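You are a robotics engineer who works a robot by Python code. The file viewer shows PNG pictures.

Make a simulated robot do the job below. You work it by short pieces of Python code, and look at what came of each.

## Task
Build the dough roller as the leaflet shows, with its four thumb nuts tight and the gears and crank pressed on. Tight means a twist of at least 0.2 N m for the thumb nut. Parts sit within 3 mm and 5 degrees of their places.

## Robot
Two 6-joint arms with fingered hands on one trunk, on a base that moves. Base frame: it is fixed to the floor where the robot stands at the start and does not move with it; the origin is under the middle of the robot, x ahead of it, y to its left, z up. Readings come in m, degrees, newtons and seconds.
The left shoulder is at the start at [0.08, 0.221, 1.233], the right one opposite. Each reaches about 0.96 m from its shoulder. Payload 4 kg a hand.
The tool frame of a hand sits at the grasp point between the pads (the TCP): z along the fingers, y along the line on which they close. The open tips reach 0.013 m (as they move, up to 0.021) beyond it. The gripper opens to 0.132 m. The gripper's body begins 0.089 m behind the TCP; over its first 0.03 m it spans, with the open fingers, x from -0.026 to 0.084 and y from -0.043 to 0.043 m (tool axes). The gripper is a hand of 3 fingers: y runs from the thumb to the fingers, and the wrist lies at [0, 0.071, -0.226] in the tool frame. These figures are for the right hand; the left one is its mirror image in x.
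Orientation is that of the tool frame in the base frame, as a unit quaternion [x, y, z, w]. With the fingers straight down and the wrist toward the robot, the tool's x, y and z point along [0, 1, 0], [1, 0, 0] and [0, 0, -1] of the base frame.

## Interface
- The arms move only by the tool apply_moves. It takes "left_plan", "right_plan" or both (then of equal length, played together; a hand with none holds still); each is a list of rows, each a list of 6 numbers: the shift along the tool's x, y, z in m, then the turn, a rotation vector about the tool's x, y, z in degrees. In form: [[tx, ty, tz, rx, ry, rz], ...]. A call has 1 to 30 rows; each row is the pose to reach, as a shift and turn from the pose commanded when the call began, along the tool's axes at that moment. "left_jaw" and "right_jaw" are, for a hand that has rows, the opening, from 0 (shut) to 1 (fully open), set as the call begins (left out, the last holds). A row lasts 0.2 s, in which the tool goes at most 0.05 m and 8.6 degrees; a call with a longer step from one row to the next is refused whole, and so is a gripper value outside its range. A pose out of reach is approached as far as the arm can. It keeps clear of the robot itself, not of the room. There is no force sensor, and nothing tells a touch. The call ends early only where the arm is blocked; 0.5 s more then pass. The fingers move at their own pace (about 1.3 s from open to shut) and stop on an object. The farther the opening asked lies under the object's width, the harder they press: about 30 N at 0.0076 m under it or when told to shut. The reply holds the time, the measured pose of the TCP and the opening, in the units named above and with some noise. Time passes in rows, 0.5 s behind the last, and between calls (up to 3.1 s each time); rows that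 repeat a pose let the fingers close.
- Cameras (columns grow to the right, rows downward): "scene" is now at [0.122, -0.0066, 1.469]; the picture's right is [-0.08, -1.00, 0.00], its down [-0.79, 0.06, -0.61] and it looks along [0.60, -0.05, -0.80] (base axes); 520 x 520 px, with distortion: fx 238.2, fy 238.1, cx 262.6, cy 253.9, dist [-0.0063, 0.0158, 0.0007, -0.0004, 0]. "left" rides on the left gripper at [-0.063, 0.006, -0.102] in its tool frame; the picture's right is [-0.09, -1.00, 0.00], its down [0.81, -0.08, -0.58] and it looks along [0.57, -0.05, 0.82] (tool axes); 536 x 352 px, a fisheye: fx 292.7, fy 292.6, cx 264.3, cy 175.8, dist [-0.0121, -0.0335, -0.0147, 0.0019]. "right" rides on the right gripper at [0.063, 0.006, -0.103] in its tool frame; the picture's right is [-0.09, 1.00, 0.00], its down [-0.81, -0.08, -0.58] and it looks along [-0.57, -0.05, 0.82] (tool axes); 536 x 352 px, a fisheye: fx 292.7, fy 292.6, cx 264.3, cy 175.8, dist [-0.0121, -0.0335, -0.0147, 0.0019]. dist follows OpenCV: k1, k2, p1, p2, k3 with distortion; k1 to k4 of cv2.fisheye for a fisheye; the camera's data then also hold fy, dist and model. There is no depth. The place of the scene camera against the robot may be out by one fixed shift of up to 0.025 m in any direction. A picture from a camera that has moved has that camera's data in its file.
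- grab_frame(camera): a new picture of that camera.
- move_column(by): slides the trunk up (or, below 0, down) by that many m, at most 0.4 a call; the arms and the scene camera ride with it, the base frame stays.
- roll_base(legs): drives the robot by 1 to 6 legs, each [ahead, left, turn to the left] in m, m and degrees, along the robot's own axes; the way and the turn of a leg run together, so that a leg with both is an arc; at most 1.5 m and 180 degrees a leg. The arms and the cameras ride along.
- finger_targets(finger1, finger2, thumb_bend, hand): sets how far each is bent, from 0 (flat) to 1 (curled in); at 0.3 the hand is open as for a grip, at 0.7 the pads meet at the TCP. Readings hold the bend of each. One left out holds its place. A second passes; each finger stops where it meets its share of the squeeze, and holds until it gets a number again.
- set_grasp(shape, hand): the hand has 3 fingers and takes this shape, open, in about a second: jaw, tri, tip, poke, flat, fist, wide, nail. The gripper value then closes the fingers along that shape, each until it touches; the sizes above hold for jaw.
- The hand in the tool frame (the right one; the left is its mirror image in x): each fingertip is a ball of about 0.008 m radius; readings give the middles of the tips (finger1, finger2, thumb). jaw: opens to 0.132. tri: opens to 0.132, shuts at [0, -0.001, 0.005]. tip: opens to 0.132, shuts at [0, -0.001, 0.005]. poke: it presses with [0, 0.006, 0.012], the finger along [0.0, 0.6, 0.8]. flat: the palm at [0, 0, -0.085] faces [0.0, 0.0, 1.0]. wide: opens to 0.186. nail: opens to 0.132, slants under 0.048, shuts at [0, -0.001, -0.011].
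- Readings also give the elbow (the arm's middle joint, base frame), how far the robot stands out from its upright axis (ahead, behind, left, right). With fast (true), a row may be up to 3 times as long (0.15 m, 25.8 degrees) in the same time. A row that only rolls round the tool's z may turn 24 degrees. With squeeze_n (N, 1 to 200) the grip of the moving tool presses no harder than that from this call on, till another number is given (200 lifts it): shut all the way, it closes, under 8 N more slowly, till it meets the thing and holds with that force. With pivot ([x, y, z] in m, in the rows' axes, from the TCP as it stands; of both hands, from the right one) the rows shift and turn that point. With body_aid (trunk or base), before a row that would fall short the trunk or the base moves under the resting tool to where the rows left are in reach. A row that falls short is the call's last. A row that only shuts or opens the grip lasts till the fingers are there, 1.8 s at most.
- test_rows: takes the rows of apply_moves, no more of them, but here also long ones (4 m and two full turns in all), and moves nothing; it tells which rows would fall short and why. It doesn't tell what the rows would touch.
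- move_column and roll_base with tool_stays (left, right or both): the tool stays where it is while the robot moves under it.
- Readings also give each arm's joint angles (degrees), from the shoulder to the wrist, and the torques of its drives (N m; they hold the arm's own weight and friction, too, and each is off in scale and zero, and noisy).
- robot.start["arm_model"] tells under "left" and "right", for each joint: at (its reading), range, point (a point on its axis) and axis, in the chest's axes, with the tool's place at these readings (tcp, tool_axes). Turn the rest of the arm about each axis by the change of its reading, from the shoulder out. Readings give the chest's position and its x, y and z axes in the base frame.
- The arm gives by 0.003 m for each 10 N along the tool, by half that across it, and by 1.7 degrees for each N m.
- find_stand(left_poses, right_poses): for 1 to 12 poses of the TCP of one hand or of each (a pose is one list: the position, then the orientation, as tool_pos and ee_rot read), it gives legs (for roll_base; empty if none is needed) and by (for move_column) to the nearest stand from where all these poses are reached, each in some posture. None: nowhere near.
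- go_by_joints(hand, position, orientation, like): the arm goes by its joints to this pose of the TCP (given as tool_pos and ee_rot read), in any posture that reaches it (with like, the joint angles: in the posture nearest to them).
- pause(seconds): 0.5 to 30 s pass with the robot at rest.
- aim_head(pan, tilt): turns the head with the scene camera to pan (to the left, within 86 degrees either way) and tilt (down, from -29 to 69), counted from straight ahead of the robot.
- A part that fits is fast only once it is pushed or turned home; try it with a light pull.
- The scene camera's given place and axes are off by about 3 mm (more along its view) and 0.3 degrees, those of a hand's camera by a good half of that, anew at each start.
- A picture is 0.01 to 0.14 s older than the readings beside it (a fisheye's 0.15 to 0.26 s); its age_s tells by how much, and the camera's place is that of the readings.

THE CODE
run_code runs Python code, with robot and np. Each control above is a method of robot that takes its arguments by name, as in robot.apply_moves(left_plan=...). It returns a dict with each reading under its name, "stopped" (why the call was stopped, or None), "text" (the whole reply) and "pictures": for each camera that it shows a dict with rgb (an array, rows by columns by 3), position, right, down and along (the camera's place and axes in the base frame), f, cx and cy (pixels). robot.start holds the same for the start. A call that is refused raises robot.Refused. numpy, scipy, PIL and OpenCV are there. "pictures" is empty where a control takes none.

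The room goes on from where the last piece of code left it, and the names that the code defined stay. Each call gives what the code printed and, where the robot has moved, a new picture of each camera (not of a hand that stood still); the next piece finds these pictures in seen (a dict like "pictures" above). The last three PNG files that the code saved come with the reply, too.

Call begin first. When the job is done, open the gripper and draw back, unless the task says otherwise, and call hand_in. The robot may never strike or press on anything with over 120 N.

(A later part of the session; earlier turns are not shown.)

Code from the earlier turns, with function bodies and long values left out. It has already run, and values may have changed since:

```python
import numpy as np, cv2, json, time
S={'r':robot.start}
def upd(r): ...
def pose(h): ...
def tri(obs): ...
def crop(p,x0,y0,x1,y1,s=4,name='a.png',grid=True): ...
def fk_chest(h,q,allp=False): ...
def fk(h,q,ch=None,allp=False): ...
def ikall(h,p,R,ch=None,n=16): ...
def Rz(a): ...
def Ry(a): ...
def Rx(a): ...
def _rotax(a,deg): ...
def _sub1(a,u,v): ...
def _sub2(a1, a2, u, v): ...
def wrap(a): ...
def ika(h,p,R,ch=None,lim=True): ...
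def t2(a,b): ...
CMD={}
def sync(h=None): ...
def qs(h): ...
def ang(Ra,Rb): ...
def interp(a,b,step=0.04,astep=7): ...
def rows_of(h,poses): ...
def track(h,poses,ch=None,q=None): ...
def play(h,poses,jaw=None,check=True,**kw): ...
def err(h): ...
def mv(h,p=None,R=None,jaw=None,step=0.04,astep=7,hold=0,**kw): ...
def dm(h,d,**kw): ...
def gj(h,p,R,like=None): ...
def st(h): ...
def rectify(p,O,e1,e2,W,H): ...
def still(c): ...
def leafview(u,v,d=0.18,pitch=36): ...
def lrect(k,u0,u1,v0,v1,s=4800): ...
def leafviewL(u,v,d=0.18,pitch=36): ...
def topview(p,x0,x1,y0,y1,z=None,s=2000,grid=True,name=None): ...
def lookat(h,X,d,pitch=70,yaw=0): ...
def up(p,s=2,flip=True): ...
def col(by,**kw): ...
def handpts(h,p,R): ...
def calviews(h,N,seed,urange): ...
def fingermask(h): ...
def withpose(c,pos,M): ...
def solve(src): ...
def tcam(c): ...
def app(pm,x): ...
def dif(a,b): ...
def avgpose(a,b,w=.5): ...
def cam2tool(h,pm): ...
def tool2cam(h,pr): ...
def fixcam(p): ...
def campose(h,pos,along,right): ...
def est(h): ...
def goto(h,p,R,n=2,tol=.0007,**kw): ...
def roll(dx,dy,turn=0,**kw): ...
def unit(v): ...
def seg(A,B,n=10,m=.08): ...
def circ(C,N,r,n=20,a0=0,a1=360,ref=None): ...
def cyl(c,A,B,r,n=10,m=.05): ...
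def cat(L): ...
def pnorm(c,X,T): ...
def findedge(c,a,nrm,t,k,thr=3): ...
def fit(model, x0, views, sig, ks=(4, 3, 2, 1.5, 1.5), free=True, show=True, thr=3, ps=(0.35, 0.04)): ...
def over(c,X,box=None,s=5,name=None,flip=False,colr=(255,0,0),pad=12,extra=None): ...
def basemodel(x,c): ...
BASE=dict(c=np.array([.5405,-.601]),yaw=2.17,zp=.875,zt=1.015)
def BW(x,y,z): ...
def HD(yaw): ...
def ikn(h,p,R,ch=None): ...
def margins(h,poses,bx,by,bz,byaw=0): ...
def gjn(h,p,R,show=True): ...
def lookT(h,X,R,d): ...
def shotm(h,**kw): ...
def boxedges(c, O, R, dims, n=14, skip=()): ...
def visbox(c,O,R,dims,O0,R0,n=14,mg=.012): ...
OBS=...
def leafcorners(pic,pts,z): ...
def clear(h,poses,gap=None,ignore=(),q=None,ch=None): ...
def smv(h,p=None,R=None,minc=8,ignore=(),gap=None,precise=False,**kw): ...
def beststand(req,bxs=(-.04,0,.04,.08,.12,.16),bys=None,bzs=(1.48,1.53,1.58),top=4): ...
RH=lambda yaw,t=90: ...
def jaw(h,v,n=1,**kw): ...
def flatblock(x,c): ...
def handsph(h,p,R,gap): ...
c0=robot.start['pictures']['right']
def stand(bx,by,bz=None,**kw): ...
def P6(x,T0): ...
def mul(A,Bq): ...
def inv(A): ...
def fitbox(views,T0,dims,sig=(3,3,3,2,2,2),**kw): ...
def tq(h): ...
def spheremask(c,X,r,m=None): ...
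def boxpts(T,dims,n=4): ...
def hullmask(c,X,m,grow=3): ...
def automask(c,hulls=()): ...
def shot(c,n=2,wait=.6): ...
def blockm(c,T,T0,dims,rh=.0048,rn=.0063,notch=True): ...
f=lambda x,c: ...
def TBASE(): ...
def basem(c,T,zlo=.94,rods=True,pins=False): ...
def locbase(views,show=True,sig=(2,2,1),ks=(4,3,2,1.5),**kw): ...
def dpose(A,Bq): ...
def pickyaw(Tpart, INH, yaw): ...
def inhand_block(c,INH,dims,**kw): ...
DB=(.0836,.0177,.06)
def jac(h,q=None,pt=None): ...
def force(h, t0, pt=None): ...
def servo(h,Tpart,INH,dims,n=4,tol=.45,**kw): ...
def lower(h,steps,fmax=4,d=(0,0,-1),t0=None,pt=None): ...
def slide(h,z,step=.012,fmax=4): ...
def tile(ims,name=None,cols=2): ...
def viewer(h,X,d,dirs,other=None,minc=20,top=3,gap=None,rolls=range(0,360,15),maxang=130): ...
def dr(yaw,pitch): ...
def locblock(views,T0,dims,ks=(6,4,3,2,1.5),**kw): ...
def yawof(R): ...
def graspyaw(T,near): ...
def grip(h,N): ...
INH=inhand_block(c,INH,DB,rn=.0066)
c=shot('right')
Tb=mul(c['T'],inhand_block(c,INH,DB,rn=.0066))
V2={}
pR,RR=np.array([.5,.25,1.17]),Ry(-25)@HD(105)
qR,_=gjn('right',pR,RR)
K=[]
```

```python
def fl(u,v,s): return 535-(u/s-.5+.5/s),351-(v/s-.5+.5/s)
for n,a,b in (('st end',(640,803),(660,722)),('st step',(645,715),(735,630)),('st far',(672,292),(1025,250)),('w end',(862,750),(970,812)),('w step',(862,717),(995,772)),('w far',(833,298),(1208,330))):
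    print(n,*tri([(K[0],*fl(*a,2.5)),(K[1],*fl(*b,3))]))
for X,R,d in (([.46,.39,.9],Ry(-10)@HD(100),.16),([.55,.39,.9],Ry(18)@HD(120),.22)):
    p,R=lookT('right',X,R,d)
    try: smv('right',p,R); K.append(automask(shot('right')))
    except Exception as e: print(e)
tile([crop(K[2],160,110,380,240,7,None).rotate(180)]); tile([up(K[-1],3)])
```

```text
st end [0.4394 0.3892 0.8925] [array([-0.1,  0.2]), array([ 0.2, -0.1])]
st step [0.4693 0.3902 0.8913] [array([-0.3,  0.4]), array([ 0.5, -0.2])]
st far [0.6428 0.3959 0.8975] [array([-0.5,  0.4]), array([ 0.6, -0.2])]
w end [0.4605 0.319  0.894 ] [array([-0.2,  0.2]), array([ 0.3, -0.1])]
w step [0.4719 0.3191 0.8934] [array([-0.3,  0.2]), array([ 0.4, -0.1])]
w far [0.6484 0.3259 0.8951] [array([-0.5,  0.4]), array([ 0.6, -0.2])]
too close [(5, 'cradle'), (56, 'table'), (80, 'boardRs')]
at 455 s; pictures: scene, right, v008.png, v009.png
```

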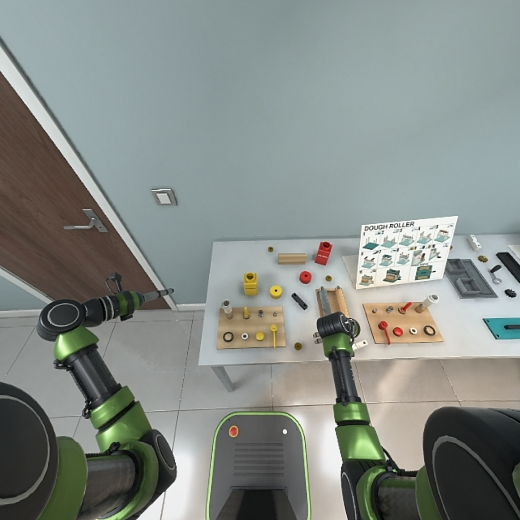

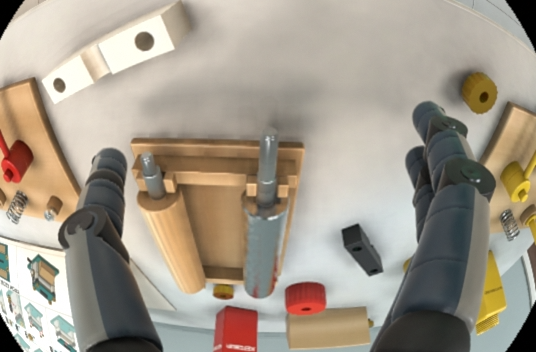

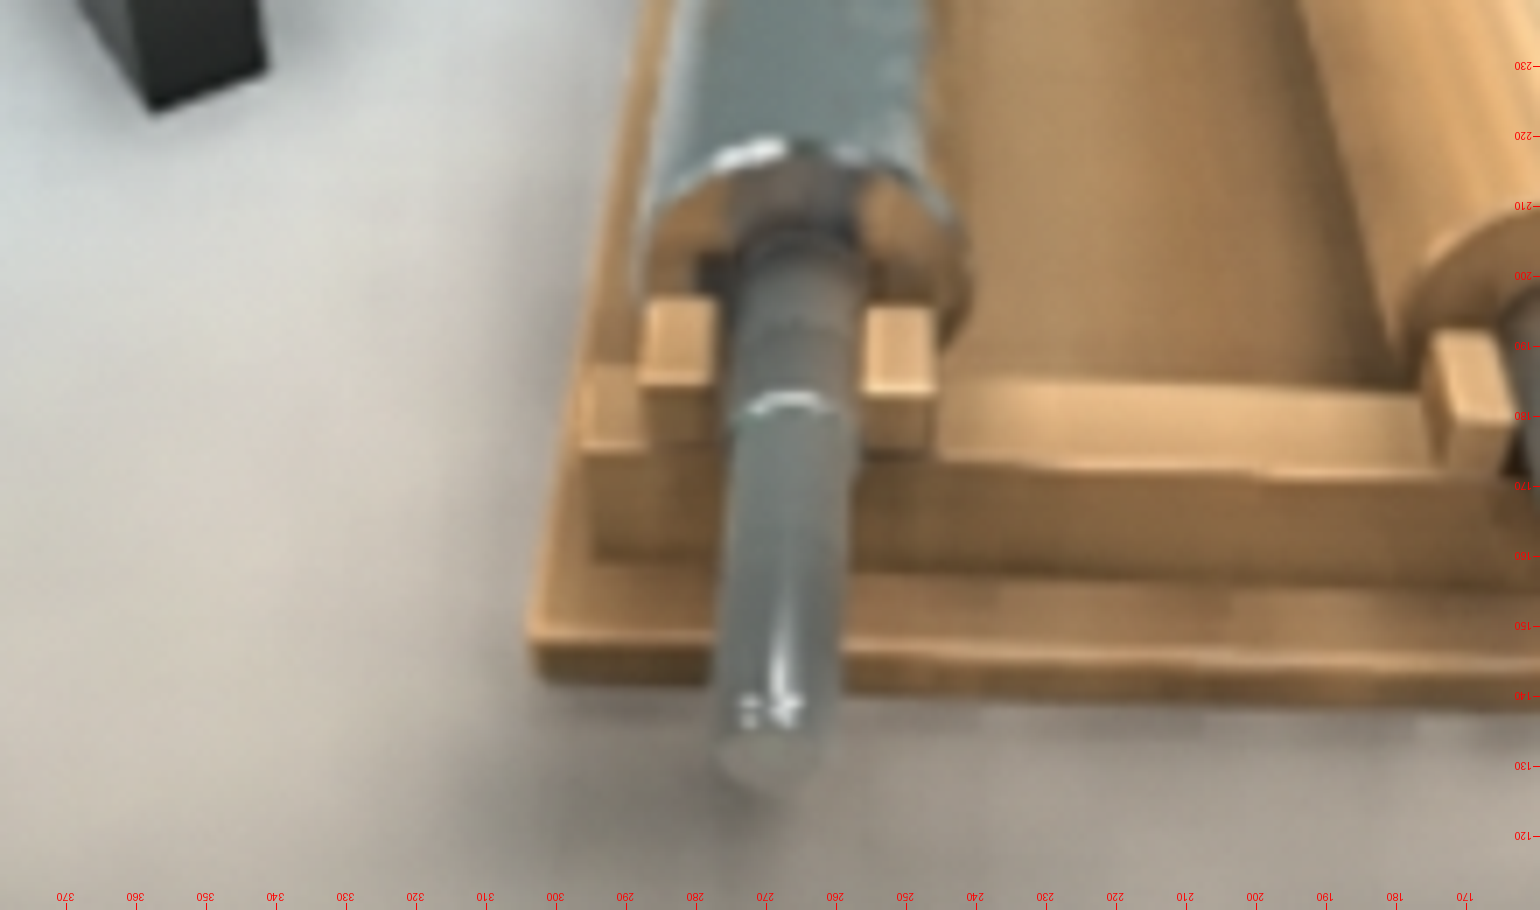

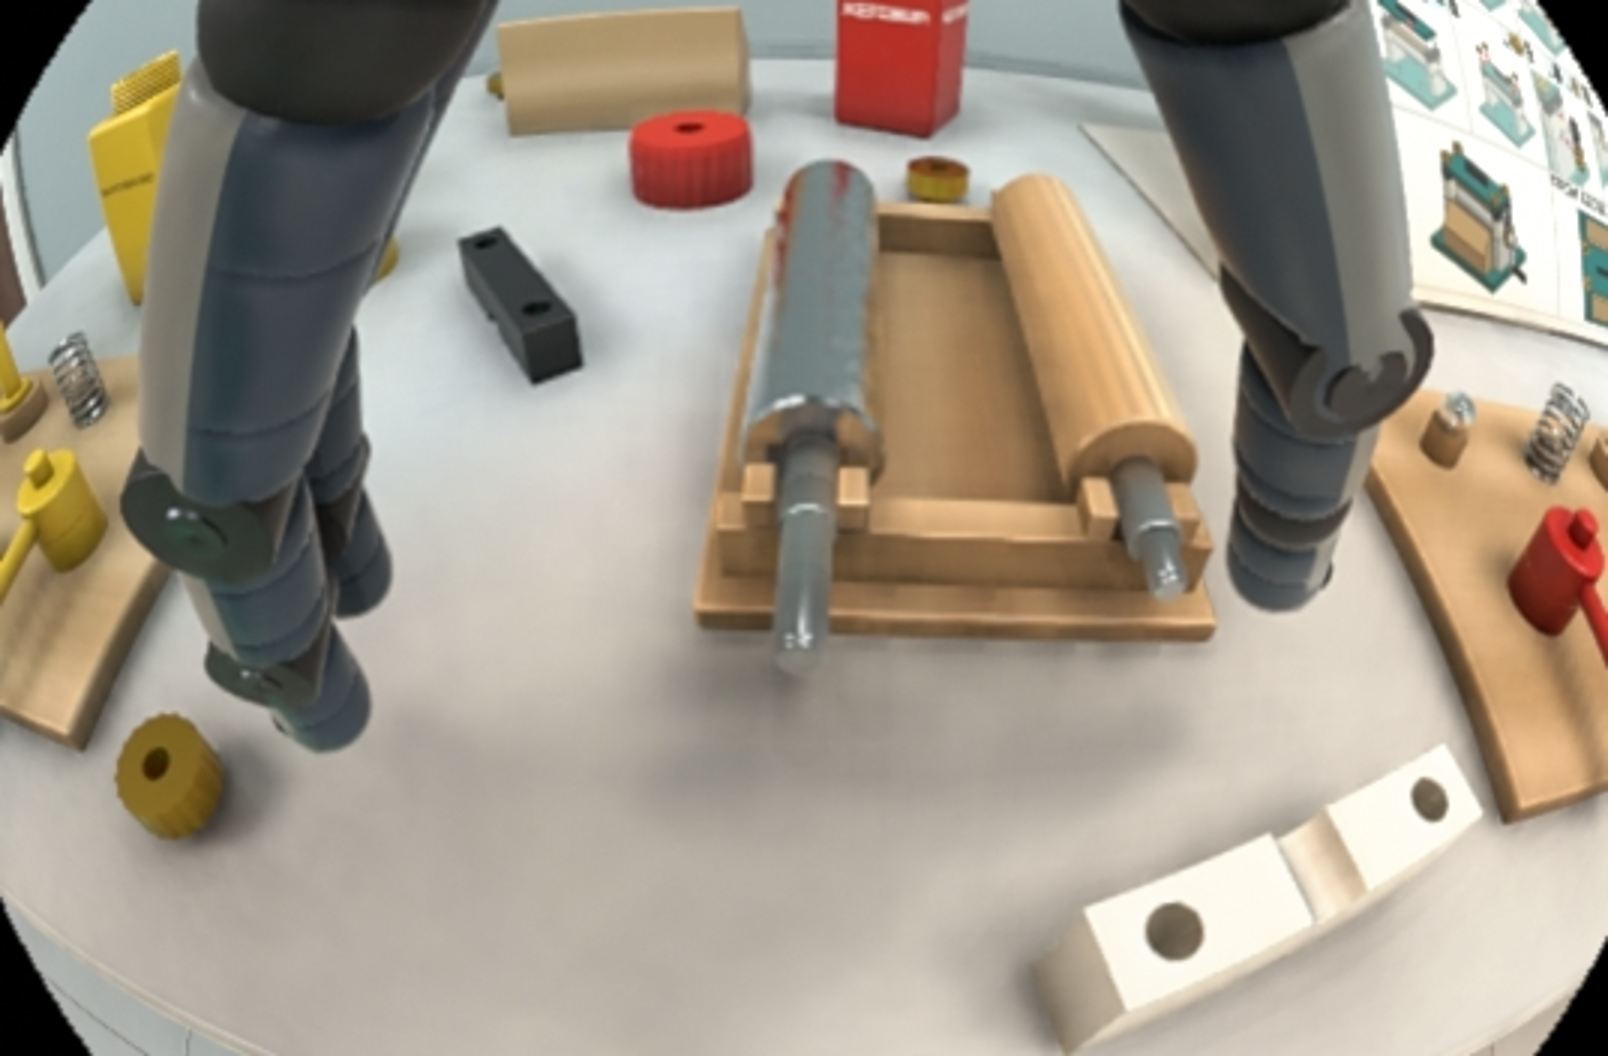

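```python
def arcvis(c,C,N,r,n,half=70):
    v=c['position']-C; return circ(C,N,r,n,-half,half,ref=v)
def rollerm(c,T,hl,r,lj,ls,rj=.006,rs=.005,body=True,far=True):
    # x of T points to the stub
    O,R=T; a=R[:,0]; L=[]
    if body: L.append(cyl(c,O-a*hl,O+a*hl,r,30))
    L.append(arcvis(c,O+a*hl,a,r,24))
    if far: L.append(arcvis(c,O-a*hl,a,r,20))
    L.append(cyl(c,O+a*(hl+.012),O+a*lj,rj,6)); L.append(cyl(c,O+a*(lj+.002),O+a*(ls-.002),rs,12)); L.append(arcvis(c,O+a*lj,a,rj,6,50))
    return cat(L)
RO={}
for n,O,ls in (('wood',[.5605,.3225,.893],.101),('steel',[.558,.3928,.893],.119)):
    g=lambda x:(np.array(O)+np.array(x[:3])*1e-3,Rz(182.1+x[3]))
    f=lambda x,c: rollerm(c,g(x),*x[4:])
    x=fit(f,[0,0,0,0,.069,.016,.089,ls,.006,.005],K,[3,2,2,1,.002,.001,.002,.0001,.0005,.0005]); RO[n]=(g(x),x[4:])
    tile([over(v,f(x,v)[0],None,4) for v in fit.views],cols=3)
```

```text
fit [ 2.0534 -0.4416 -3.1345  0.1108  0.07    0.0159  0.0911  0.101   0.006   0.004 ] 
 sd [0.6039 0.2602 0.6156 0.0492 0.0002 0.0001 0.0004 0.0001 0.0001 0.0001] med px 0.17 n 417/438
fit [ 1.5484  1.0072 -2.7401 -0.0469  0.0695  0.016   0.0895  0.119   0.0058  0.005 ] 
 sd [0.5978 0.2588 0.625  0.0466 0.0002 0.0001 0.0003 0.0001 0.0001 0.0001] med px 0.23 n 407/438
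at 455 s; pictures: v010.png, v011.png
```

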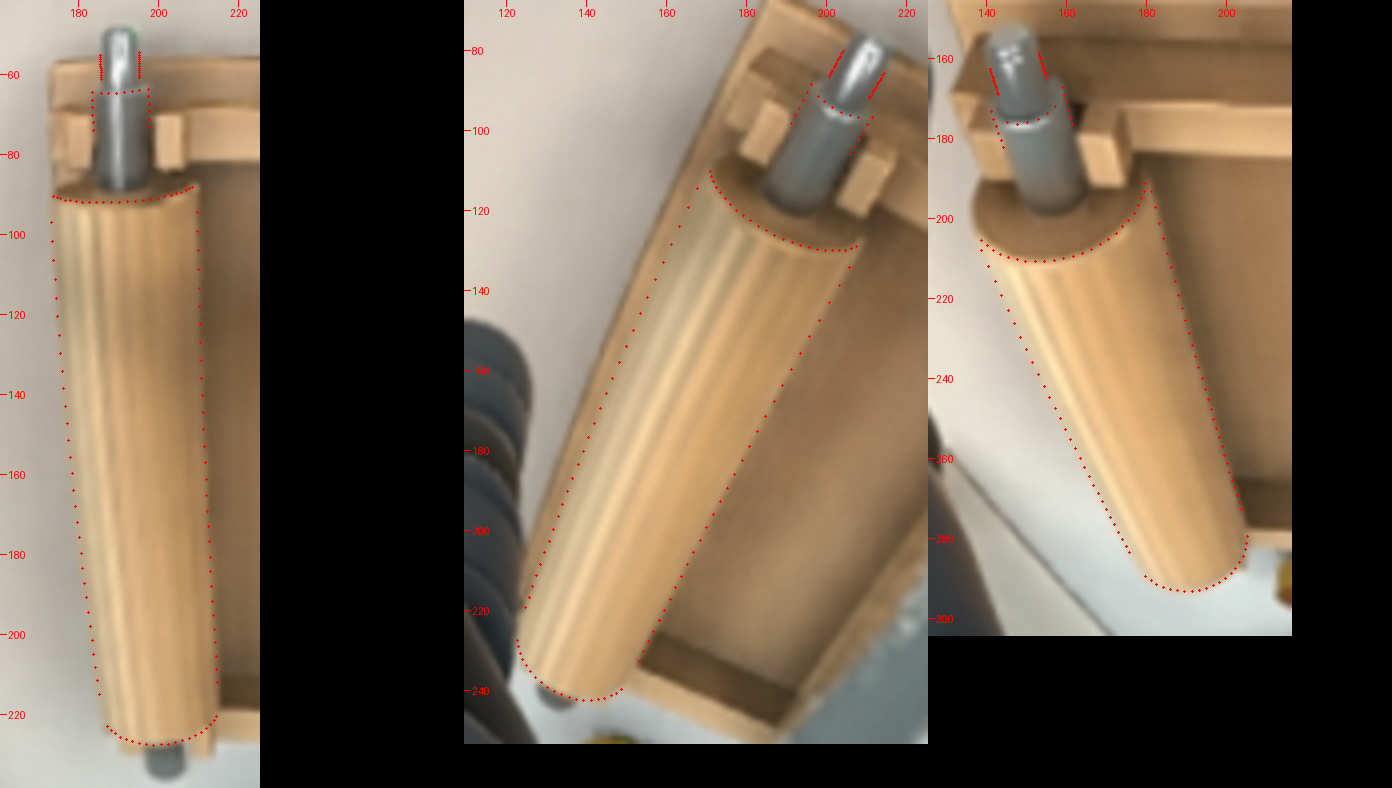

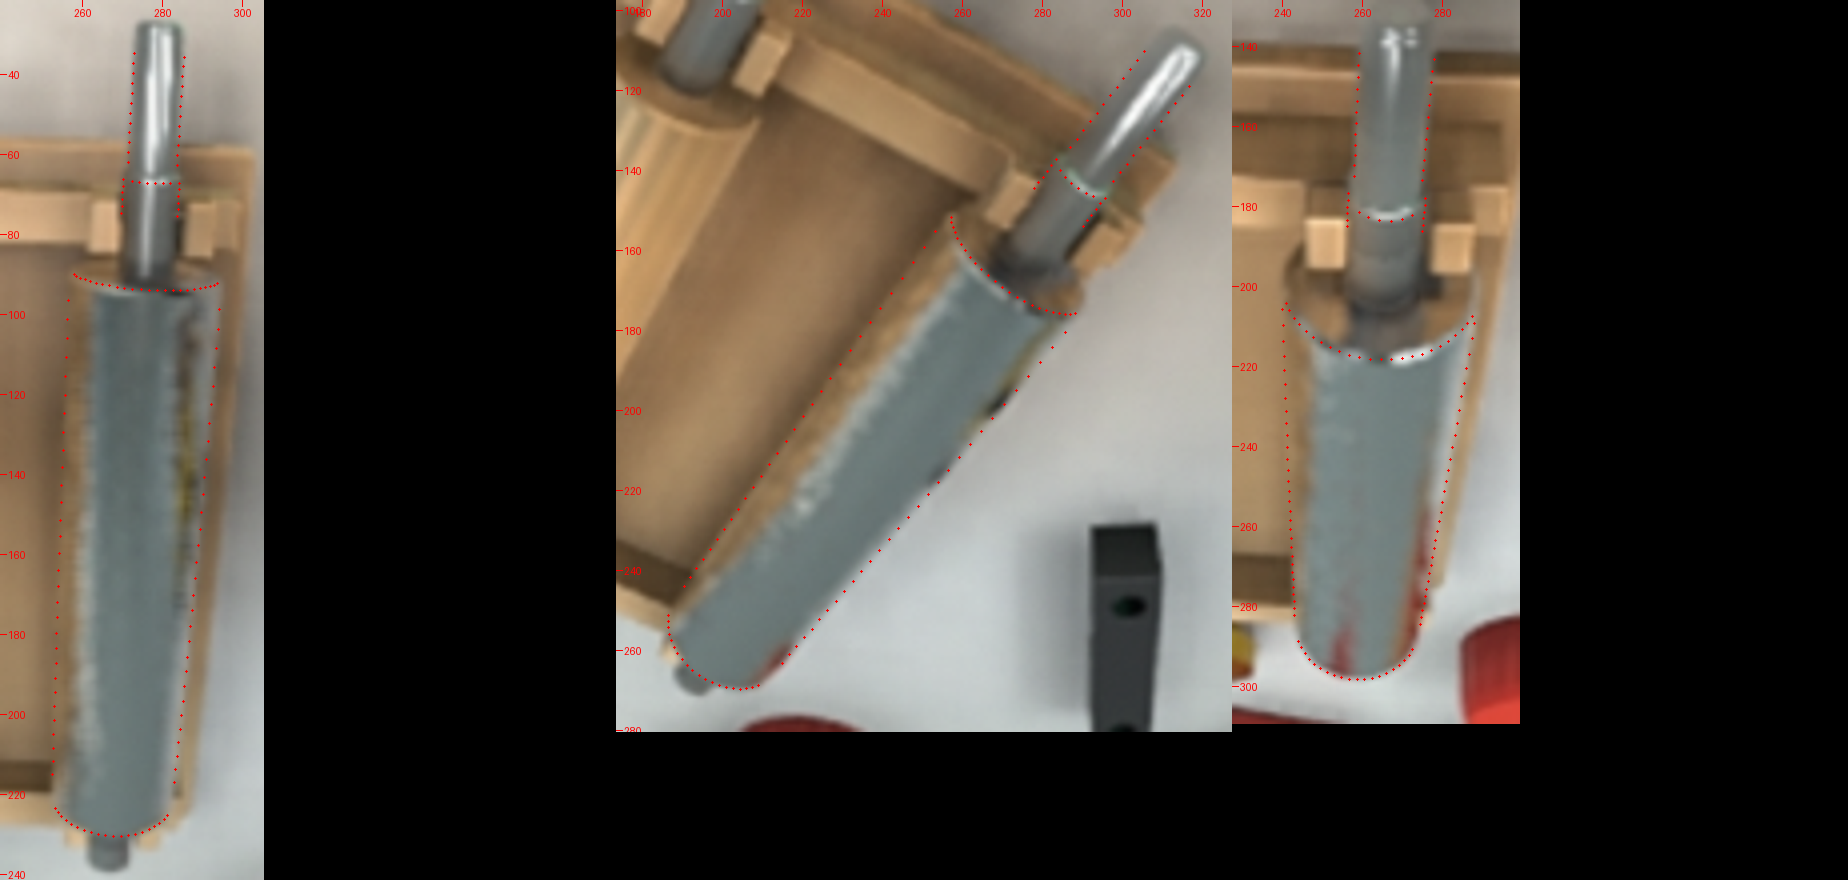

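```python
Tr,dims=RO['steel']; print(Tr[0],yawof(Tr[1]))
G=(Tr[0]+Tr[1][:,0]*.002+[0,0,.0042],HD(yawof(Tr[1])%360-90))
smv('right',CMD['right'][0]+[0,0,.05]); jaw('right',.4)
smv('right',G[0]+[0,0,.07],G[1]); smv('right',G[0]+[0,0,.04],G[1],precise=True)
goto('right',*G,step=.012,n=1); c0=automask(shot('right'))
def locroller(c,T0,dims,sig=(2,2,2,1,1),ks=(4,3,2,1.5),**kw):
    g=lambda x:(T0[0]+T0[1]@np.array(x[:3])*1e-3,T0[1]@Rz(x[3])@Ry(x[4]))
    f=lambda x,c: rollerm(c,g(x),*dims,**kw)
    x=fit(f,[0]*5,[c],sig,ks=ks,free=False); locroller.im=over(c,f(x,c)[0],None,3,pad=30); return g(x)
DS=(.0697,.016,.090,.121,.006,.005); DW=(.0698,.016,.091,.104,.006,.004)
T1=locroller(c0,Tr,DS,sig=(1,1,.5,.3,.1)); print(mul(inv(c0['T']),T1)); tile([locroller.im])
```

```text
[0.5595 0.3938 0.8903] -177.94689312420172
Traceback (most recent call last):
  File "code67", line 5, in <module>
    smv('right',G[0]+[0,0,.07],G[1]); smv('right',G[0]+[0,0,.04],G[1],precise=True)
                                      ~~~^^^^^^^^^^^^^^^^^^^^^^^^^^^^^^^^^^^^^^^^^^
  File "code35", line 50, in smv
    if c[0][0]<minc: raise Exception('too close %s'%c)
                     ^^^^^^^^^^^^^^^^^^^^^^^^^^^^^^^^^
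Exception: too close [(6, 'cradle'), (62, 'table'), (106, 'boardRs')]
at 459 s; pictures: scene, right
```

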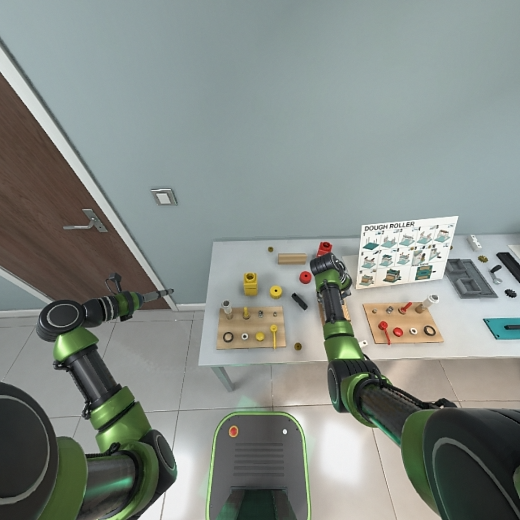

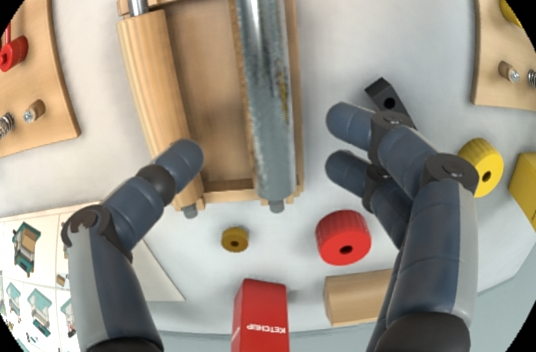

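```python
OBS['cradle']=((.562,.358),2,(.095,.058),.868); OBS['wood']=((.5625,.322),2,(.1,.013),.905)
OBS['capL']=((.593,.51),27,(.042,.009),.88)
def locroller(c,T0,dims,sig=(2,2,2,1,1),ks=(4,3,2,1.5),**kw):
    g=lambda x:(T0[0]+T0[1]@np.array(x[:3])*1e-3,T0[1]@Rz(x[3])@Ry(x[4]))
    f=lambda x,c: rollerm(c,g(x),*dims,**kw)
    x=fit(f,[0]*5,[c],sig,ks=ks,free=False); locroller.im=over(c,f(x,c)[0],None,3,pad=30); return g(x)
DS=(.0697,.016,.090,.121,.006,.005); DW=(.0698,.016,.091,.104,.006,.004)
jaw('right',.35)
smv('right',G[0]+[0,0,.04],G[1],precise=True); print(clear('right',[G]))
goto('right',*G,step=.012,n=1); c0=automask(shot('right'))
T1=locroller(c0,Tr,DS,sig=(1,1,.5,.3,.1)); print(mul(inv(c0['T']),T1)); tile([locroller.im])
```

```text
[(3, 'wood'), (13, 'cradle'), (22, 'table')]
fit [-0.3012 -0.007  -0.4175 -0.0576  0.0139] 
 sd [0.4391 0.0422 0.2443 0.0604 0.0965] med px 0.18 n 77/146
(array([-0.0029,  0.0007,  0.0039]), array([[ 1.    , -0.    ,  0.0005],
       [-0.    , -1.    ,  0.0035],
       [ 0.0005, -0.0035, -1.    ]]))
at 467 s; pictures: scene, right, v012.png
```

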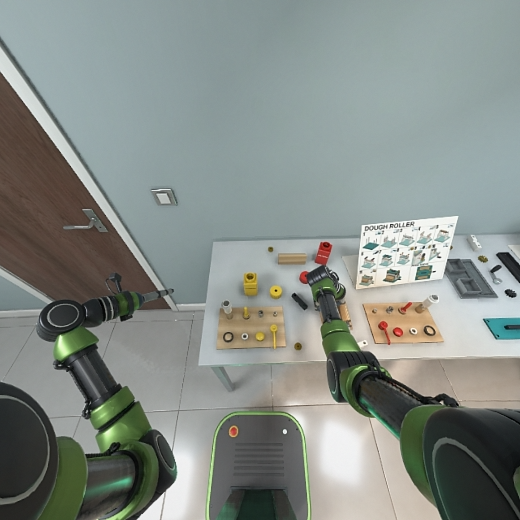

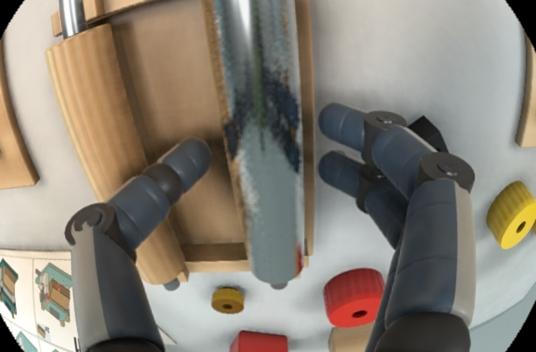

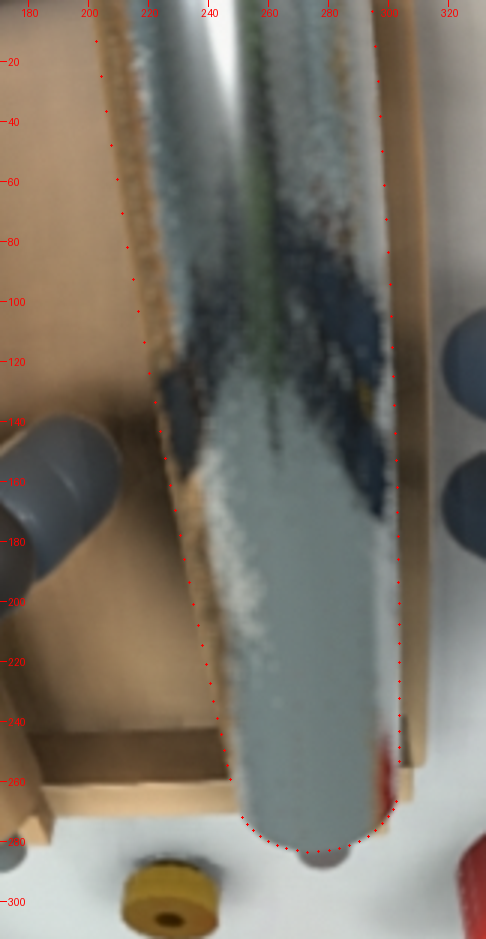

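```python
grip('right',30); t0=tq('right'); c1=automask(shot('right'))
dm('right',[0,0,.018],step=.006); print('F',force('right',t0)); c2=automask(shot('right')); print(S['r']['right_finger_gap'])
INH=mul(inv(c2['T']),locroller(c2,mul(c2['T'],mul(inv(c0['T']),T1)),DS,sig=(1,1,1.5,1,1))); print(INH); tile([locroller.im])
```

```text
gap 0.0302 [[0.0119, 0.0219, 0.0055], [-0.0115, 0.0217, 0.0039], [0.0001, -0.0199, 0.0016]]
F [ 0.6686  0.0516 -0.2165 -0.0326  0.1176 -0.0454]
0.0301
fit [-0.1336 -0.5971  0.5487  0.047  -0.654 ] 
 sd [0.7281 0.0517 0.2786 0.0611 0.3036] med px 0.20 n 65/146
(array([-0.003 ,  0.0013,  0.0033]), array([[ 0.9999, -0.0009, -0.0109],
       [-0.0008, -1.    ,  0.0035],
       [-0.0109, -0.0035, -0.9999]]))
at 472 s; pictures: scene, right, v013.png
```

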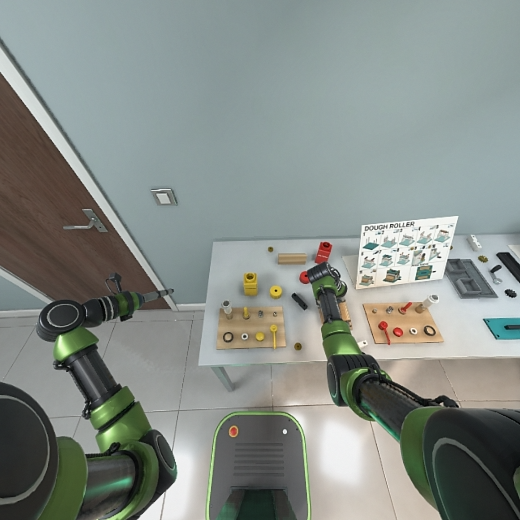

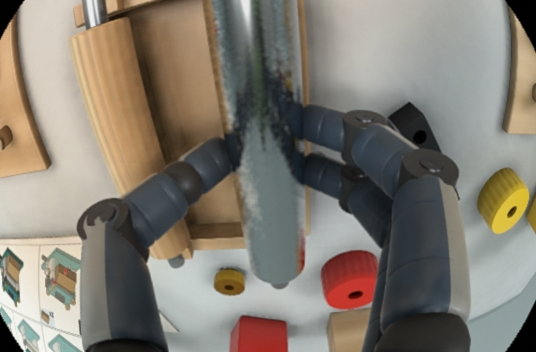

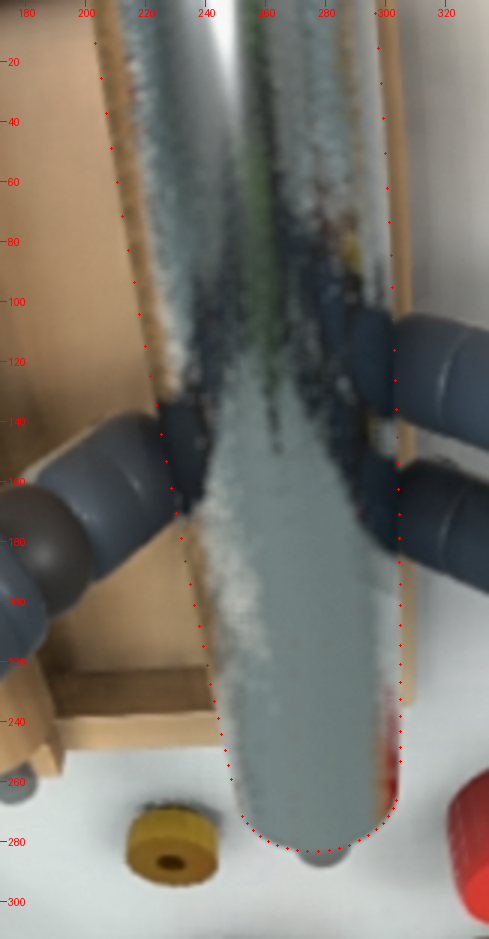

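```python
dm('right',[0,0,.05],step=.02); smv('right',[.52,.42,1.07],HD(130))
stand(0,-.66)
Tg=(BW(0,0,.938),Rz(BASE['yaw']-90)); Th=mul(Tg,inv(INH)); print(yawof(Th[1][:,[1,0,2]]))
smv('right',[.53,-.68,1.07],HD(150)); smv('right',Th[0]+[0,0,.12],Th[1],precise=True)
c=automask(shot('right')); INH=mul(inv(c['T']),locroller(c,mul(c['T'],INH),DS,sig=(1,1,1,1,1))); print(INH); st('right')
oth=handsph('right',*Th,.03); oth2=handsph('right',Th[0]+[0,0,.12],Th[1],.03); oth=(np.vstack([oth[0],oth2[0]]),np.r_[oth[1],oth2[1]])
vw=viewer('left',BW(0,.07,.945),.17,[dr(y,p) for y in (-10,0,10) for p in (10,20,30)],oth,minc=15,top=6)
```

```text
base [0.0211, -0.6537, 2.2] [0.0249, -0.6536, 1.5796] [0.9993, 0.0377, -0.002] [0.572, 0.29, 0.479, 0.319]
-177.8770385042766
fit [ 0.453   0.9075 -0.4099  0.1813 -1.3319] 
 sd [0.6834 0.0586 0.3036 0.07   0.3291] med px 0.30 n 60/146
(array([-0.0026,  0.0004,  0.0037]), array([[ 0.9994, -0.004 , -0.0341],
       [-0.0039, -1.    ,  0.0036],
       [-0.0341, -0.0034, -0.9994]]))
right t 488.6 pos [0.5407, -0.6041, 1.0612] err [-1.2 -0.1 -0.1] [-0.14  0.43  0.31] gap 0.0295 q [-33.7, 10.8, 0.0, 97.3, -20.9, -74.4, -147.0]
[ 0.4986 -0.5283  0.9738] 43 (27, 'rod2') [ 0.8529 -0.1504 -0.5   ] 45 95
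[ 0.4987 -0.5352  0.9738] 49 (21, 'other') [ 0.866  0.    -0.5  ] 45 89
[ 0.4974 -0.5171  0.9684] 45 (17, 'plate') [ 0.8529 -0.1504 -0.5   ] 270 77
[ 0.4943 -0.5275  0.9666] 46 (21, 'rod2') [ 0.9254 -0.1632 -0.342 ] 45 101
[ 0.4978 -0.5294  0.9728] 41 (21, 'rod2') [ 0.8529 -0.1504 -0.5   ] 60 107
[ 0.4996 -0.5432  0.9728] 46 (18, 'rod2') [ 0.8529  0.1504 -0.5   ] 60 94
at 489 s; pictures: scene, right, left
```

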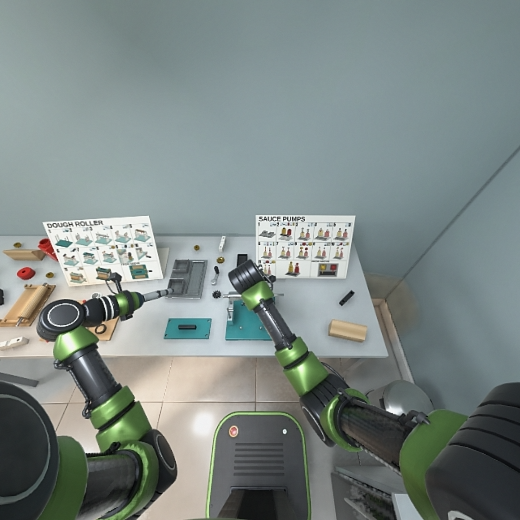

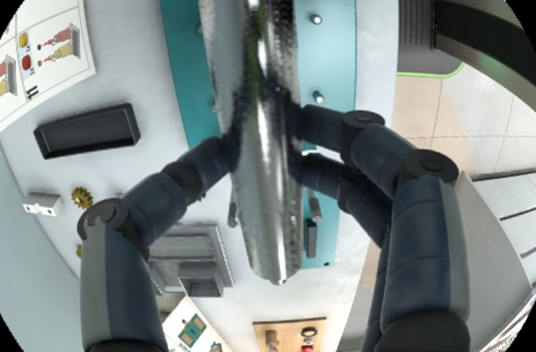

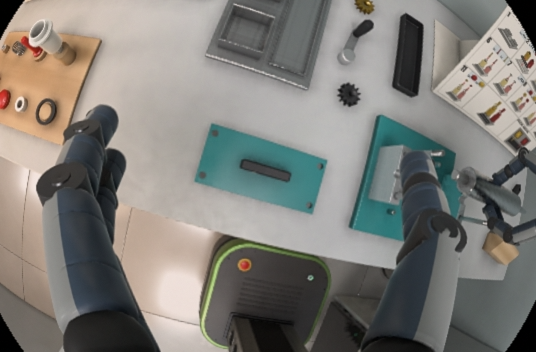

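```python
def armsph(h,poses,gap):
    Xs=[];rs=[]
    for p,R in poses:
        X,r=handsph(h,p,R,gap); q=min(ika(h,p,R),key=lambda x:np.abs(x[0]-qs(h)).max())[0]; pts=fk(h,q,allp=True)[2]
        Xs+=[X,pts[3]+(pts[5]-pts[3])*np.linspace(0,.9,8)[:,None]]; rs+=[r,np.r_[.075,[.058]*7]]
    return np.vstack(Xs),np.concatenate(rs)
oth=armsph('right',[Th,(Th[0]+[0,0,.06],Th[1]),(Th[0]+[0,0,.12],Th[1])],.03)
vw=viewer('left',BW(0,.03,.96),.25,[dr(y,p) for y in (-20,-10,0) for p in (15,25)],oth,minc=25,top=6)
```

```text
[ 0.4335 -0.5297  1.0199] 41 (43, 'other') [ 0.8517 -0.31   -0.4226] 345 66
[ 0.4278 -0.5504  1.0203] 37 (49, 'other') [ 0.8925 -0.1574 -0.4226] 0 70
[ 0.4331 -0.5314  1.0203] 36 (55, 'other') [ 0.8517 -0.31   -0.4226] 0 73
[ 0.4259 -0.5719  1.0203] 28 (50, 'other') [ 0.9063  0.     -0.4226] 15 74
[ 0.4253 -0.5267  0.9993] 27 (57, 'other') [ 0.9077 -0.3304 -0.2588] 345 75
[ 0.4275 -0.5522  1.0203] 41 (56, 'other') [ 0.8925 -0.1574 -0.4226] 15 78
at 489 s; pictures: none, as the robot has not moved
```

```python
VL=vw[1]
smv('left',VL[0]+[-.02,.12,.06],VL[1]); smv('left',*VL)
c=automask(shot('left')); cr=shot('right',1)
def locroller2(views,T0,dims,sig=(2,2,2,1,1),ks=(4,3,2,1.5)):
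    g=lambda x:(T0[0]+T0[1]@np.array(x[:3])*1e-3,T0[1]@Rz(x[3])@Ry(x[4]))
    def f(x,c):
        O,R=g(x); a=R[:,0]; hl,r,lj,ls,rj,rs=dims
        L=[rollerm(c,(O,R),*dims)]
        if c['cam']=='left': L+=[cyl(c,O-a*(hl+.004),O-a*.088,rj,10)]
        return cat(L)
    x=fit(f,[0]*5,views,sig,ks=ks,free=False); locroller2.ims=[over(c,f(x,c)[0],None,4,pad=20) for c in views]; return g(x)
T1=locroller2([c],mul(cr['T'],INH),DS); print(mul(inv(cr['T']),T1)); tile(locroller2.ims)
```

```text
Traceback (most recent call last):
  File "code72", line 3, in <module>
    smv('left',VL[0]+[-.02,.12,.06],VL[1]); smv('left',*VL)
                                            ~~~^^^^^^^^^^^^
  File "code35", line 51, in smv
    return goto(h,p,R,**kw) if precise else mv(h,p,R,**kw)
                                            ~~^^^^^^^^^^^^
  File "code7", line 43, in mv
    return play(h,interp(CMD[h],(p,R),step,astep)+[(p,R)]*hold,jaw,**kw)
  File "code7", line 27, in play
    if q is None: raise Exception('not reachable at row %d of %d'%(m,len(poses)))
                  ^^^^^^^^^^^^^^^^^^^^^^^^^^^^^^^^^^^^^^^^^^^^^^^^^^^^^^^^^^^^^^^
Exception: not reachable at row 0 of 4
at 491 s; pictures: scene, left
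```

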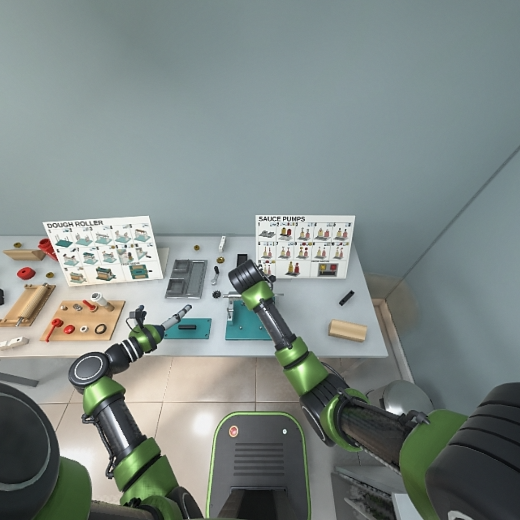

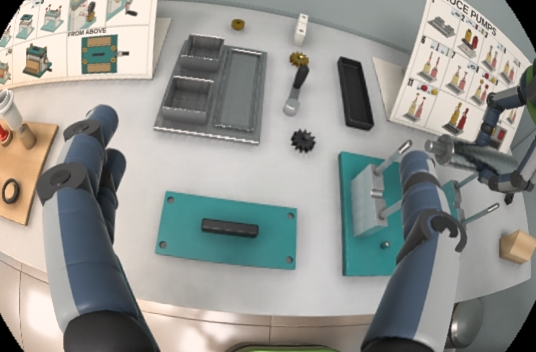

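```python
st('left')
q=qs('left')
for p,R in interp(CMD['left'],VL,.015):
    o=ika('left',p,R); print(p,[np.round(x[0]).tolist() for x in o])
```

```text
left t 490.8 pos [0.4462, -0.3447, 1.1221] err [38.4 85.7 41.8] [-9.66 39.63 11.06] gap 0.1309 q [43.9, -26.0, 0.0, 121.7, 73.1, -89.9, 30.4]
[ 0.4098 -0.4424  1.0743] [[38.0, -28.0, 0.0, 91.0, 94.0, -92.0, -38.0], [38.0, -28.0, 0.0, 91.0, -86.0, 92.0, 142.0]]
[ 0.4118 -0.4544  1.0683] [[34.0, -29.0, 0.0, 90.0, 96.0, -89.0, -40.0], [34.0, -29.0, 0.0, 90.0, -84.0, 89.0, 140.0]]
[ 0.4138 -0.4664  1.0623] [[29.0, -29.0, 0.0, 89.0, 98.0, -85.0, -41.0], [29.0, -29.0, 0.0, 89.0, -82.0, 85.0, 139.0]]
[ 0.4158 -0.4784  1.0563] [[24.0, -29.0, 0.0, 87.0, 101.0, -80.0, -43.0], [24.0, -29.0, 0.0, 87.0, -79.0, 80.0, 137.0]]
[ 0.4178 -0.4904  1.0503] [[19.0, -28.0, 0.0, 86.0, 104.0, -76.0, -45.0], [19.0, -28.0, 0.0, 86.0, -76.0, 76.0, 135.0]]
[ 0.4198 -0.5024  1.0443] [[13.0, -28.0, 0.0, 84.0, 108.0, -72.0, -48.0], [13.0, -28.0, 0.0, 84.0, -72.0, 72.0, 132.0]]
[ 0.4218 -0.5144  1.0383] [[7.0, -27.0, 0.0, 83.0, 112.0, -68.0, -51.0], [7.0, -27.0, 0.0, 83.0, -68.0, 68.0, 129.0]]
[ 0.4238 -0.5264  1.0323] [[2.0, -27.0, 0.0, 81.0, 117.0, -64.0, -54.0], [2.0, -27.0, 0.0, 81.0, -63.0, 64.0, 126.0]]
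[ 0.4258 -0.5384  1.0263] [[-4.0, -26.0, 0.0, 79.0, 122.0, -61.0, -57.0], [-4.0, -26.0, 0.0, 79.0, -58.0, 61.0, 123.0]]
[ 0.4278 -0.5504  1.0203] [[-9.0, -25.0, 0.0, 78.0, -53.0, 57.0, 119.0], [-9.0, -25.0, 0.0, 78.0, 127.0, -57.0, -61.0]]
at 491 s; pictures: none, as the robot has not moved
```

```python
print(S['r']['text'][:400])
def play(h,poses,jaw=None,check=True,tol=.012,**kw):
    if check:
        q,m=track(h,poses)
        if q is None: raise Exception('not reachable at row %d of %d'%(m,len(poses)))
    r=None
    while poses:
        n=1
        while n<min(30,len(poses)) and ang(CMD[h][1],poses[n][1])<170: n+=1
        ch,poses=poses[:n],poses[n:]
        a={h+'_plan':rows_of(h,ch)}
        if jaw is not None: a[h+'_jaw']=float(jaw); jaw=None
        r=upd(robot.apply_moves(**a,**kw))
        pre=r['text'].split('time_s')[0].strip()
        if pre: print('REPLY:',pre)
        if r['stopped']: sync(h); raise Exception('stopped')
        CMD[h]=ch[-1]
        p,R=pose(h)
        if np.linalg.norm(p-CMD[h][0])>tol or ang(R,CMD[h][1])>3: print(err(h)); sync(h); raise Exception('fell short')
    return r
def test(h,poses): 
    r=robot.test_rows(**{h+'_plan':rows_of(h,poses)}); print(r['text'][:500]); return r
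sync('left'); path=interp(CMD['left'],VL); print(clear('left',path)); r=test('left',path)
```

```text
time_s: 490.8
left_tool_pos: [0.4462, -0.3447, 1.1221]
left_ee_rot: [-0.055, 0.858, -0.037, 0.51]
left_finger_gap: 0.1309
left_shape: jaw
left_bend: [0.3, 0.3, 0.27]
left_fingertips: [[-0.0121, 0.0738, 0.0046], [0.0123, 0.0726, 0.005], [0.0001, -0.0745, 0.0042]]
left_joint angles: [43.9, -26.0, 0.0, 121.7, 73.1, -89.9, 30.4]
left_joint torques: [-0.2, 0.3, 0.13, 8.04, 0.84, 0.2, -0.13]
left_elbow:
[(62, 'rod2'), (91, 'stackL'), (96, 'rod3')]
left hand would fall short: row 1, 2, 3, 4, 5, 6, 7 (row 1: the arm would meet the robot's body; short by 0.033 m and 6.0 degrees; another posture of the arm reaches the last pose; with body_aid the robot looks for a place from which the rows are in reach)
left fingertips at the last pose, as now bent (base frame): [[0.442, -0.48, 1.039], [0.446, -0.48, 1.015], [0.42, -0.626, 1.013]]
at 491 s; pictures: scene
```

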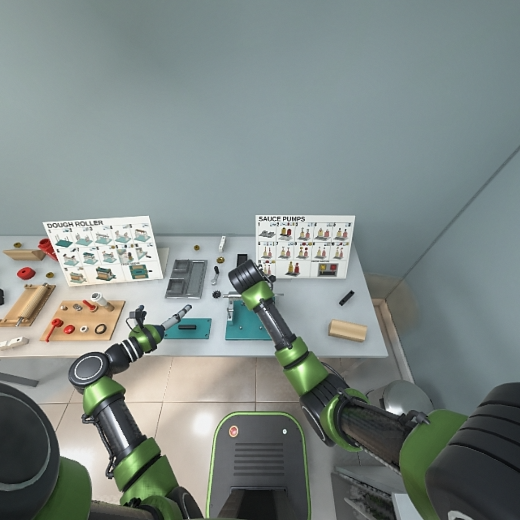

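```python
def elbowok(h,q):
    e=fk_chest(h,q,True)[2][3]; y=e[1]*(1 if h=='left' else -1)
    return (y-.105)*300 if e[0]<.06 else 99
def ikn(h,p,R,ch=None):
    o=[(q,min(m,elbowok(h,q))) for q,m in ika(h,p,R,ch) if q[5]<0]
    return o[0] if o else (None,-1)
def jpath(h,qlist,end=None):
    out=[]; q0=qs(h); off=mul(inv(fk(h,q0)),CMD[h])
    for q1 in qlist:
        n=int(max(np.abs(q1-q0).max()/5,1))+1
        out+=[mul(fk(h,q0+(q1-q0)*i/n),off) for i in range(1,n+1)]; q0=q1
    if end is not None: out.append(end)
    res=[];cur=CMD[h]
    for o in out: res+=interp(cur,o); cur=o
    return res
qT=ikn('left',*VL)[0]; q0=qs('left'); qm=q0+(qT-q0)*.3; qm[0]=8; qm[1]=-26
path=jpath('left',[qm,qT],VL); print(len(path),clear('left',path)); r=test('left',path[:30])
def mind(h,path,oth):
    return min((np.linalg.norm(X[:,None]-oth[0][None],axis=2)-r[:,None]-oth[1][None]).min() for X,r in [handsph(h,p,R,S['r'][h+'_finger_gap']) for p,R in path])
print(mind('left',path,armsph('right',[CMD['right']],.03)), np.array([p for p,R in path]))
```

```text
22 [(44, 'rod2'), (89, 'rod0'), (89, 'stackL')]
left hand would fall short: row 3, 4, 5, 6, 7, 8, 9, 10, 11, 12, 13, 14, 15, 16, 17, 18, 19, 20, 21, 22 (row 3: the arm would meet the robot's body; short by 0.016 m and 3.0 degrees; another posture of the arm reaches the last pose; with body_aid the robot looks for a place from which the rows are in reach)
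left fingertips at the last pose, as now bent (base frame): [[0.442, -0.48, 1.039], [0.446, -0.48, 1.015], [0.42, -0.626, 1.013]]
0.03344362504358894 [[ 0.4561 -0.3727  1.1222]
 [ 0.4633 -0.4012  1.1223]
 [ 0.4679 -0.4298  1.1223]
 [ 0.4699 -0.4583  1.1221]
 [ 0.4693 -0.4864  1.1218]
 [ 0.4664 -0.5139  1.1212]
 [ 0.4612 -0.5407  1.1203]
 [ 0.454  -0.5664  1.1191]
 [ 0.455  -0.5699  1.1173]
 [ 0.4556 -0.5722  1.1145]
 [ 0.4558 -0.5735  1.1108]
 [ 0.4556 -0.5738  1.1062]
 [ 0.4549 -0.5733  1.1005]
 [ 0.4538 -0.5721  1.0937]
 [ 0.4521 -0.5702  1.0859]
 [ 0.4499 -0.5678  1.0771]
 [ 0.4471 -0.565   1.0673]
 [ 0.4437 -0.5618  1.0567]
 [ 0.4397 -0.5583  1.0452]
 [ 0.435  -0.5546  1.0329]
 [ 0.4297 -0.5508  1.02  ]
 [ 0.4278 -0.5504  1.0203]]
at 491 s; pictures: scene
```

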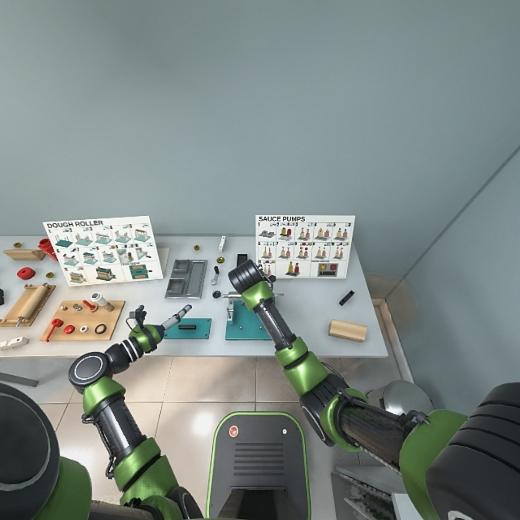

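```python
def elbowok(h,q):
    e=fk_chest(h,q,True)[2][3]; y=e[1]*(1 if h=='left' else -1)
    return min((y-.105)*300 if e[0]<.06 else 99,(q[1]+24)*2)
smv('left',[.46,-.3,1.15],Ry(-35)@HD(105))
keep=CMD['right']
r=upd(robot.roll_base(legs=[[-.08,0,0]],tool_stays='right')); sync(); print(r['chest position'],dpose(CMD['right'],keep))
oth=armsph('right',[Th,(Th[0]+[0,0,.06],Th[1]),(Th[0]+[0,0,.12],Th[1])],.03)
vw=viewer('left',BW(0,.03,.96),.25,[dr(y,p) for y in (-35,-20,-10) for p in (15,25,35)],oth,minc=35,top=6)
for v in vw[:3]: print(ikn('left',*v)); test('left',interp(CMD['left'],v))
```

```text
[-0.0543, -0.6522, 1.579] (array([-0.73,  0.01,  0.11]), array([0.19, 0.11, 0.47]))
[ 0.4486 -0.5009  1.0179] 27 (40, 'other') [ 0.7424 -0.5198 -0.4226] 315 58
[ 0.4484 -0.5022  1.0191] 29 (43, 'other') [ 0.7424 -0.5198 -0.4226] 330 63
[ 0.4577 -0.5106  1.0387] 30 (39, 'other') [ 0.671  -0.4698 -0.5736] 345 62
[ 0.4331 -0.5314  1.0203] 27 (55, 'other') [ 0.8517 -0.31   -0.4226] 0 72
[ 0.4335 -0.5297  1.0199] 24 (43, 'other') [ 0.8517 -0.31   -0.4226] 345 66
[ 0.4253 -0.5267  0.9993] 28 (57, 'other') [ 0.9077 -0.3304 -0.2588] 345 75
(array([  4.8685, -10.3716,   0.    ,  64.6746, 130.8231, -76.5986, -21.3216]), np.float64(27.256872540130757))
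every row is in reach
left fingertips at the last pose, as now bent (base frame): [[0.466, -0.436, 0.986], [0.464, -0.45, 0.967], [0.439, -0.562, 1.06]]
(array([ 11.2379,  -6.3459,   0.    ,  60.0744, 116.4613, -86.0962, -27.3187]), np.float64(28.903769273082986))
every row is in reach
left fingertips at the last pose, as now bent (base frame): [[0.477, -0.435, 1.003], [0.476, -0.445, 0.982], [0.427, -0.569, 1.047]]
(array([ 14.5217,  -8.2949,   0.    ,  75.1802,  96.4226, -84.7978, -17.8625]), np.float64(30.20218505008023))
every row is in reach
left fingertips at the last pose, as now bent (base frame): [[0.495, -0.446, 1.042], [0.493, -0.449, 1.018], [0.428, -0.579, 1.048]]
at 495 s; pictures: scene, left
```

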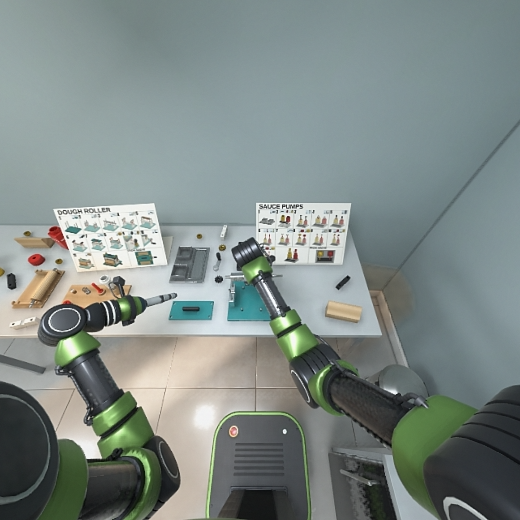

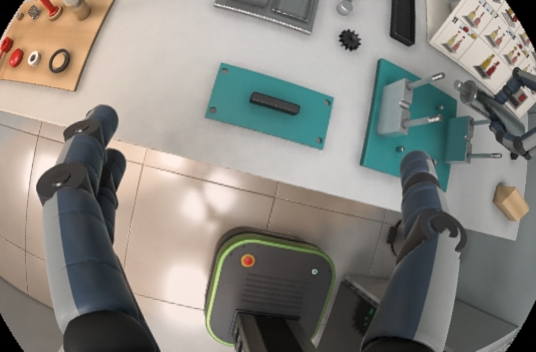

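```python
VL=vw[3]; path=interp(CMD['left'],VL); print(clear('left',path),mind('left',path,armsph('right',[CMD['right']],.03))); r=test('left',path)
assert 'every row' in r['text']
mv('left',*VL)
goto('right',Th[0]+[0,0,.10],Th[1],n=1)
mv('right',Th[0]+[0,0,.032],Th[1],step=.02)
c=shot('left'); cr=shot('right',1); X,r_=handsph('right',*cr['T'],.03); automask(c); spheremask(c,X,r_+.003,c['mask'])
def locroller2(views,T0,dims,sig=(2,2,2,1,1),ks=(4,3,2,1.5)):
    g=lambda x:(T0[0]+T0[1]@np.array(x[:3])*1e-3,T0[1]@Rz(x[3])@Ry(x[4]))
    def f(x,c):
        O,R=g(x); a=R[:,0]; hl,r,lj,ls,rj,rs=dims
        L=[rollerm(c,(O,R),*dims)]
        if c['cam']=='left': L+=[cyl(c,O-a*(hl+.004),O-a*.088,rj,10)]
        return cat(L)
    x=fit(f,[0]*5,views,sig,ks=ks,free=False); locroller2.ims=[over(c,f(x,c)[0],None,5,pad=45) for c in views]; return g(x)
T1=locroller2([c],mul(cr['T'],INH),DS); print(mul(inv(cr['T']),T1)); print(dpose(T1,Tg)); tile(locroller2.ims)
```

```text
[(60, 'rod2'), (90, 'stackL'), (105, 'rod0')] 0.0774358583707911
every row is in reach
left fingertips at the last pose, as now bent (base frame): [[0.459, -0.464, 1.04], [0.463, -0.464, 1.016], [0.412, -0.603, 1.014]]
fit [-2.0282  1.7722 -0.3652  0.0622 -1.5533] 
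 sd [0.4298 0.9068 0.4616 0.4841 0.2581] med px 0.33 n 85/166
(array([-0.0046, -0.0014,  0.0042]), array([[ 0.9981, -0.0051, -0.0612],
       [-0.0049, -1.    ,  0.0037],
       [-0.0612, -0.0034, -0.9981]]))
(array([ 2.72,  2.22, 30.73]), array([-2.75, -0.35,  0.16]))
at 502 s; pictures: scene, right, left, v014.png
```

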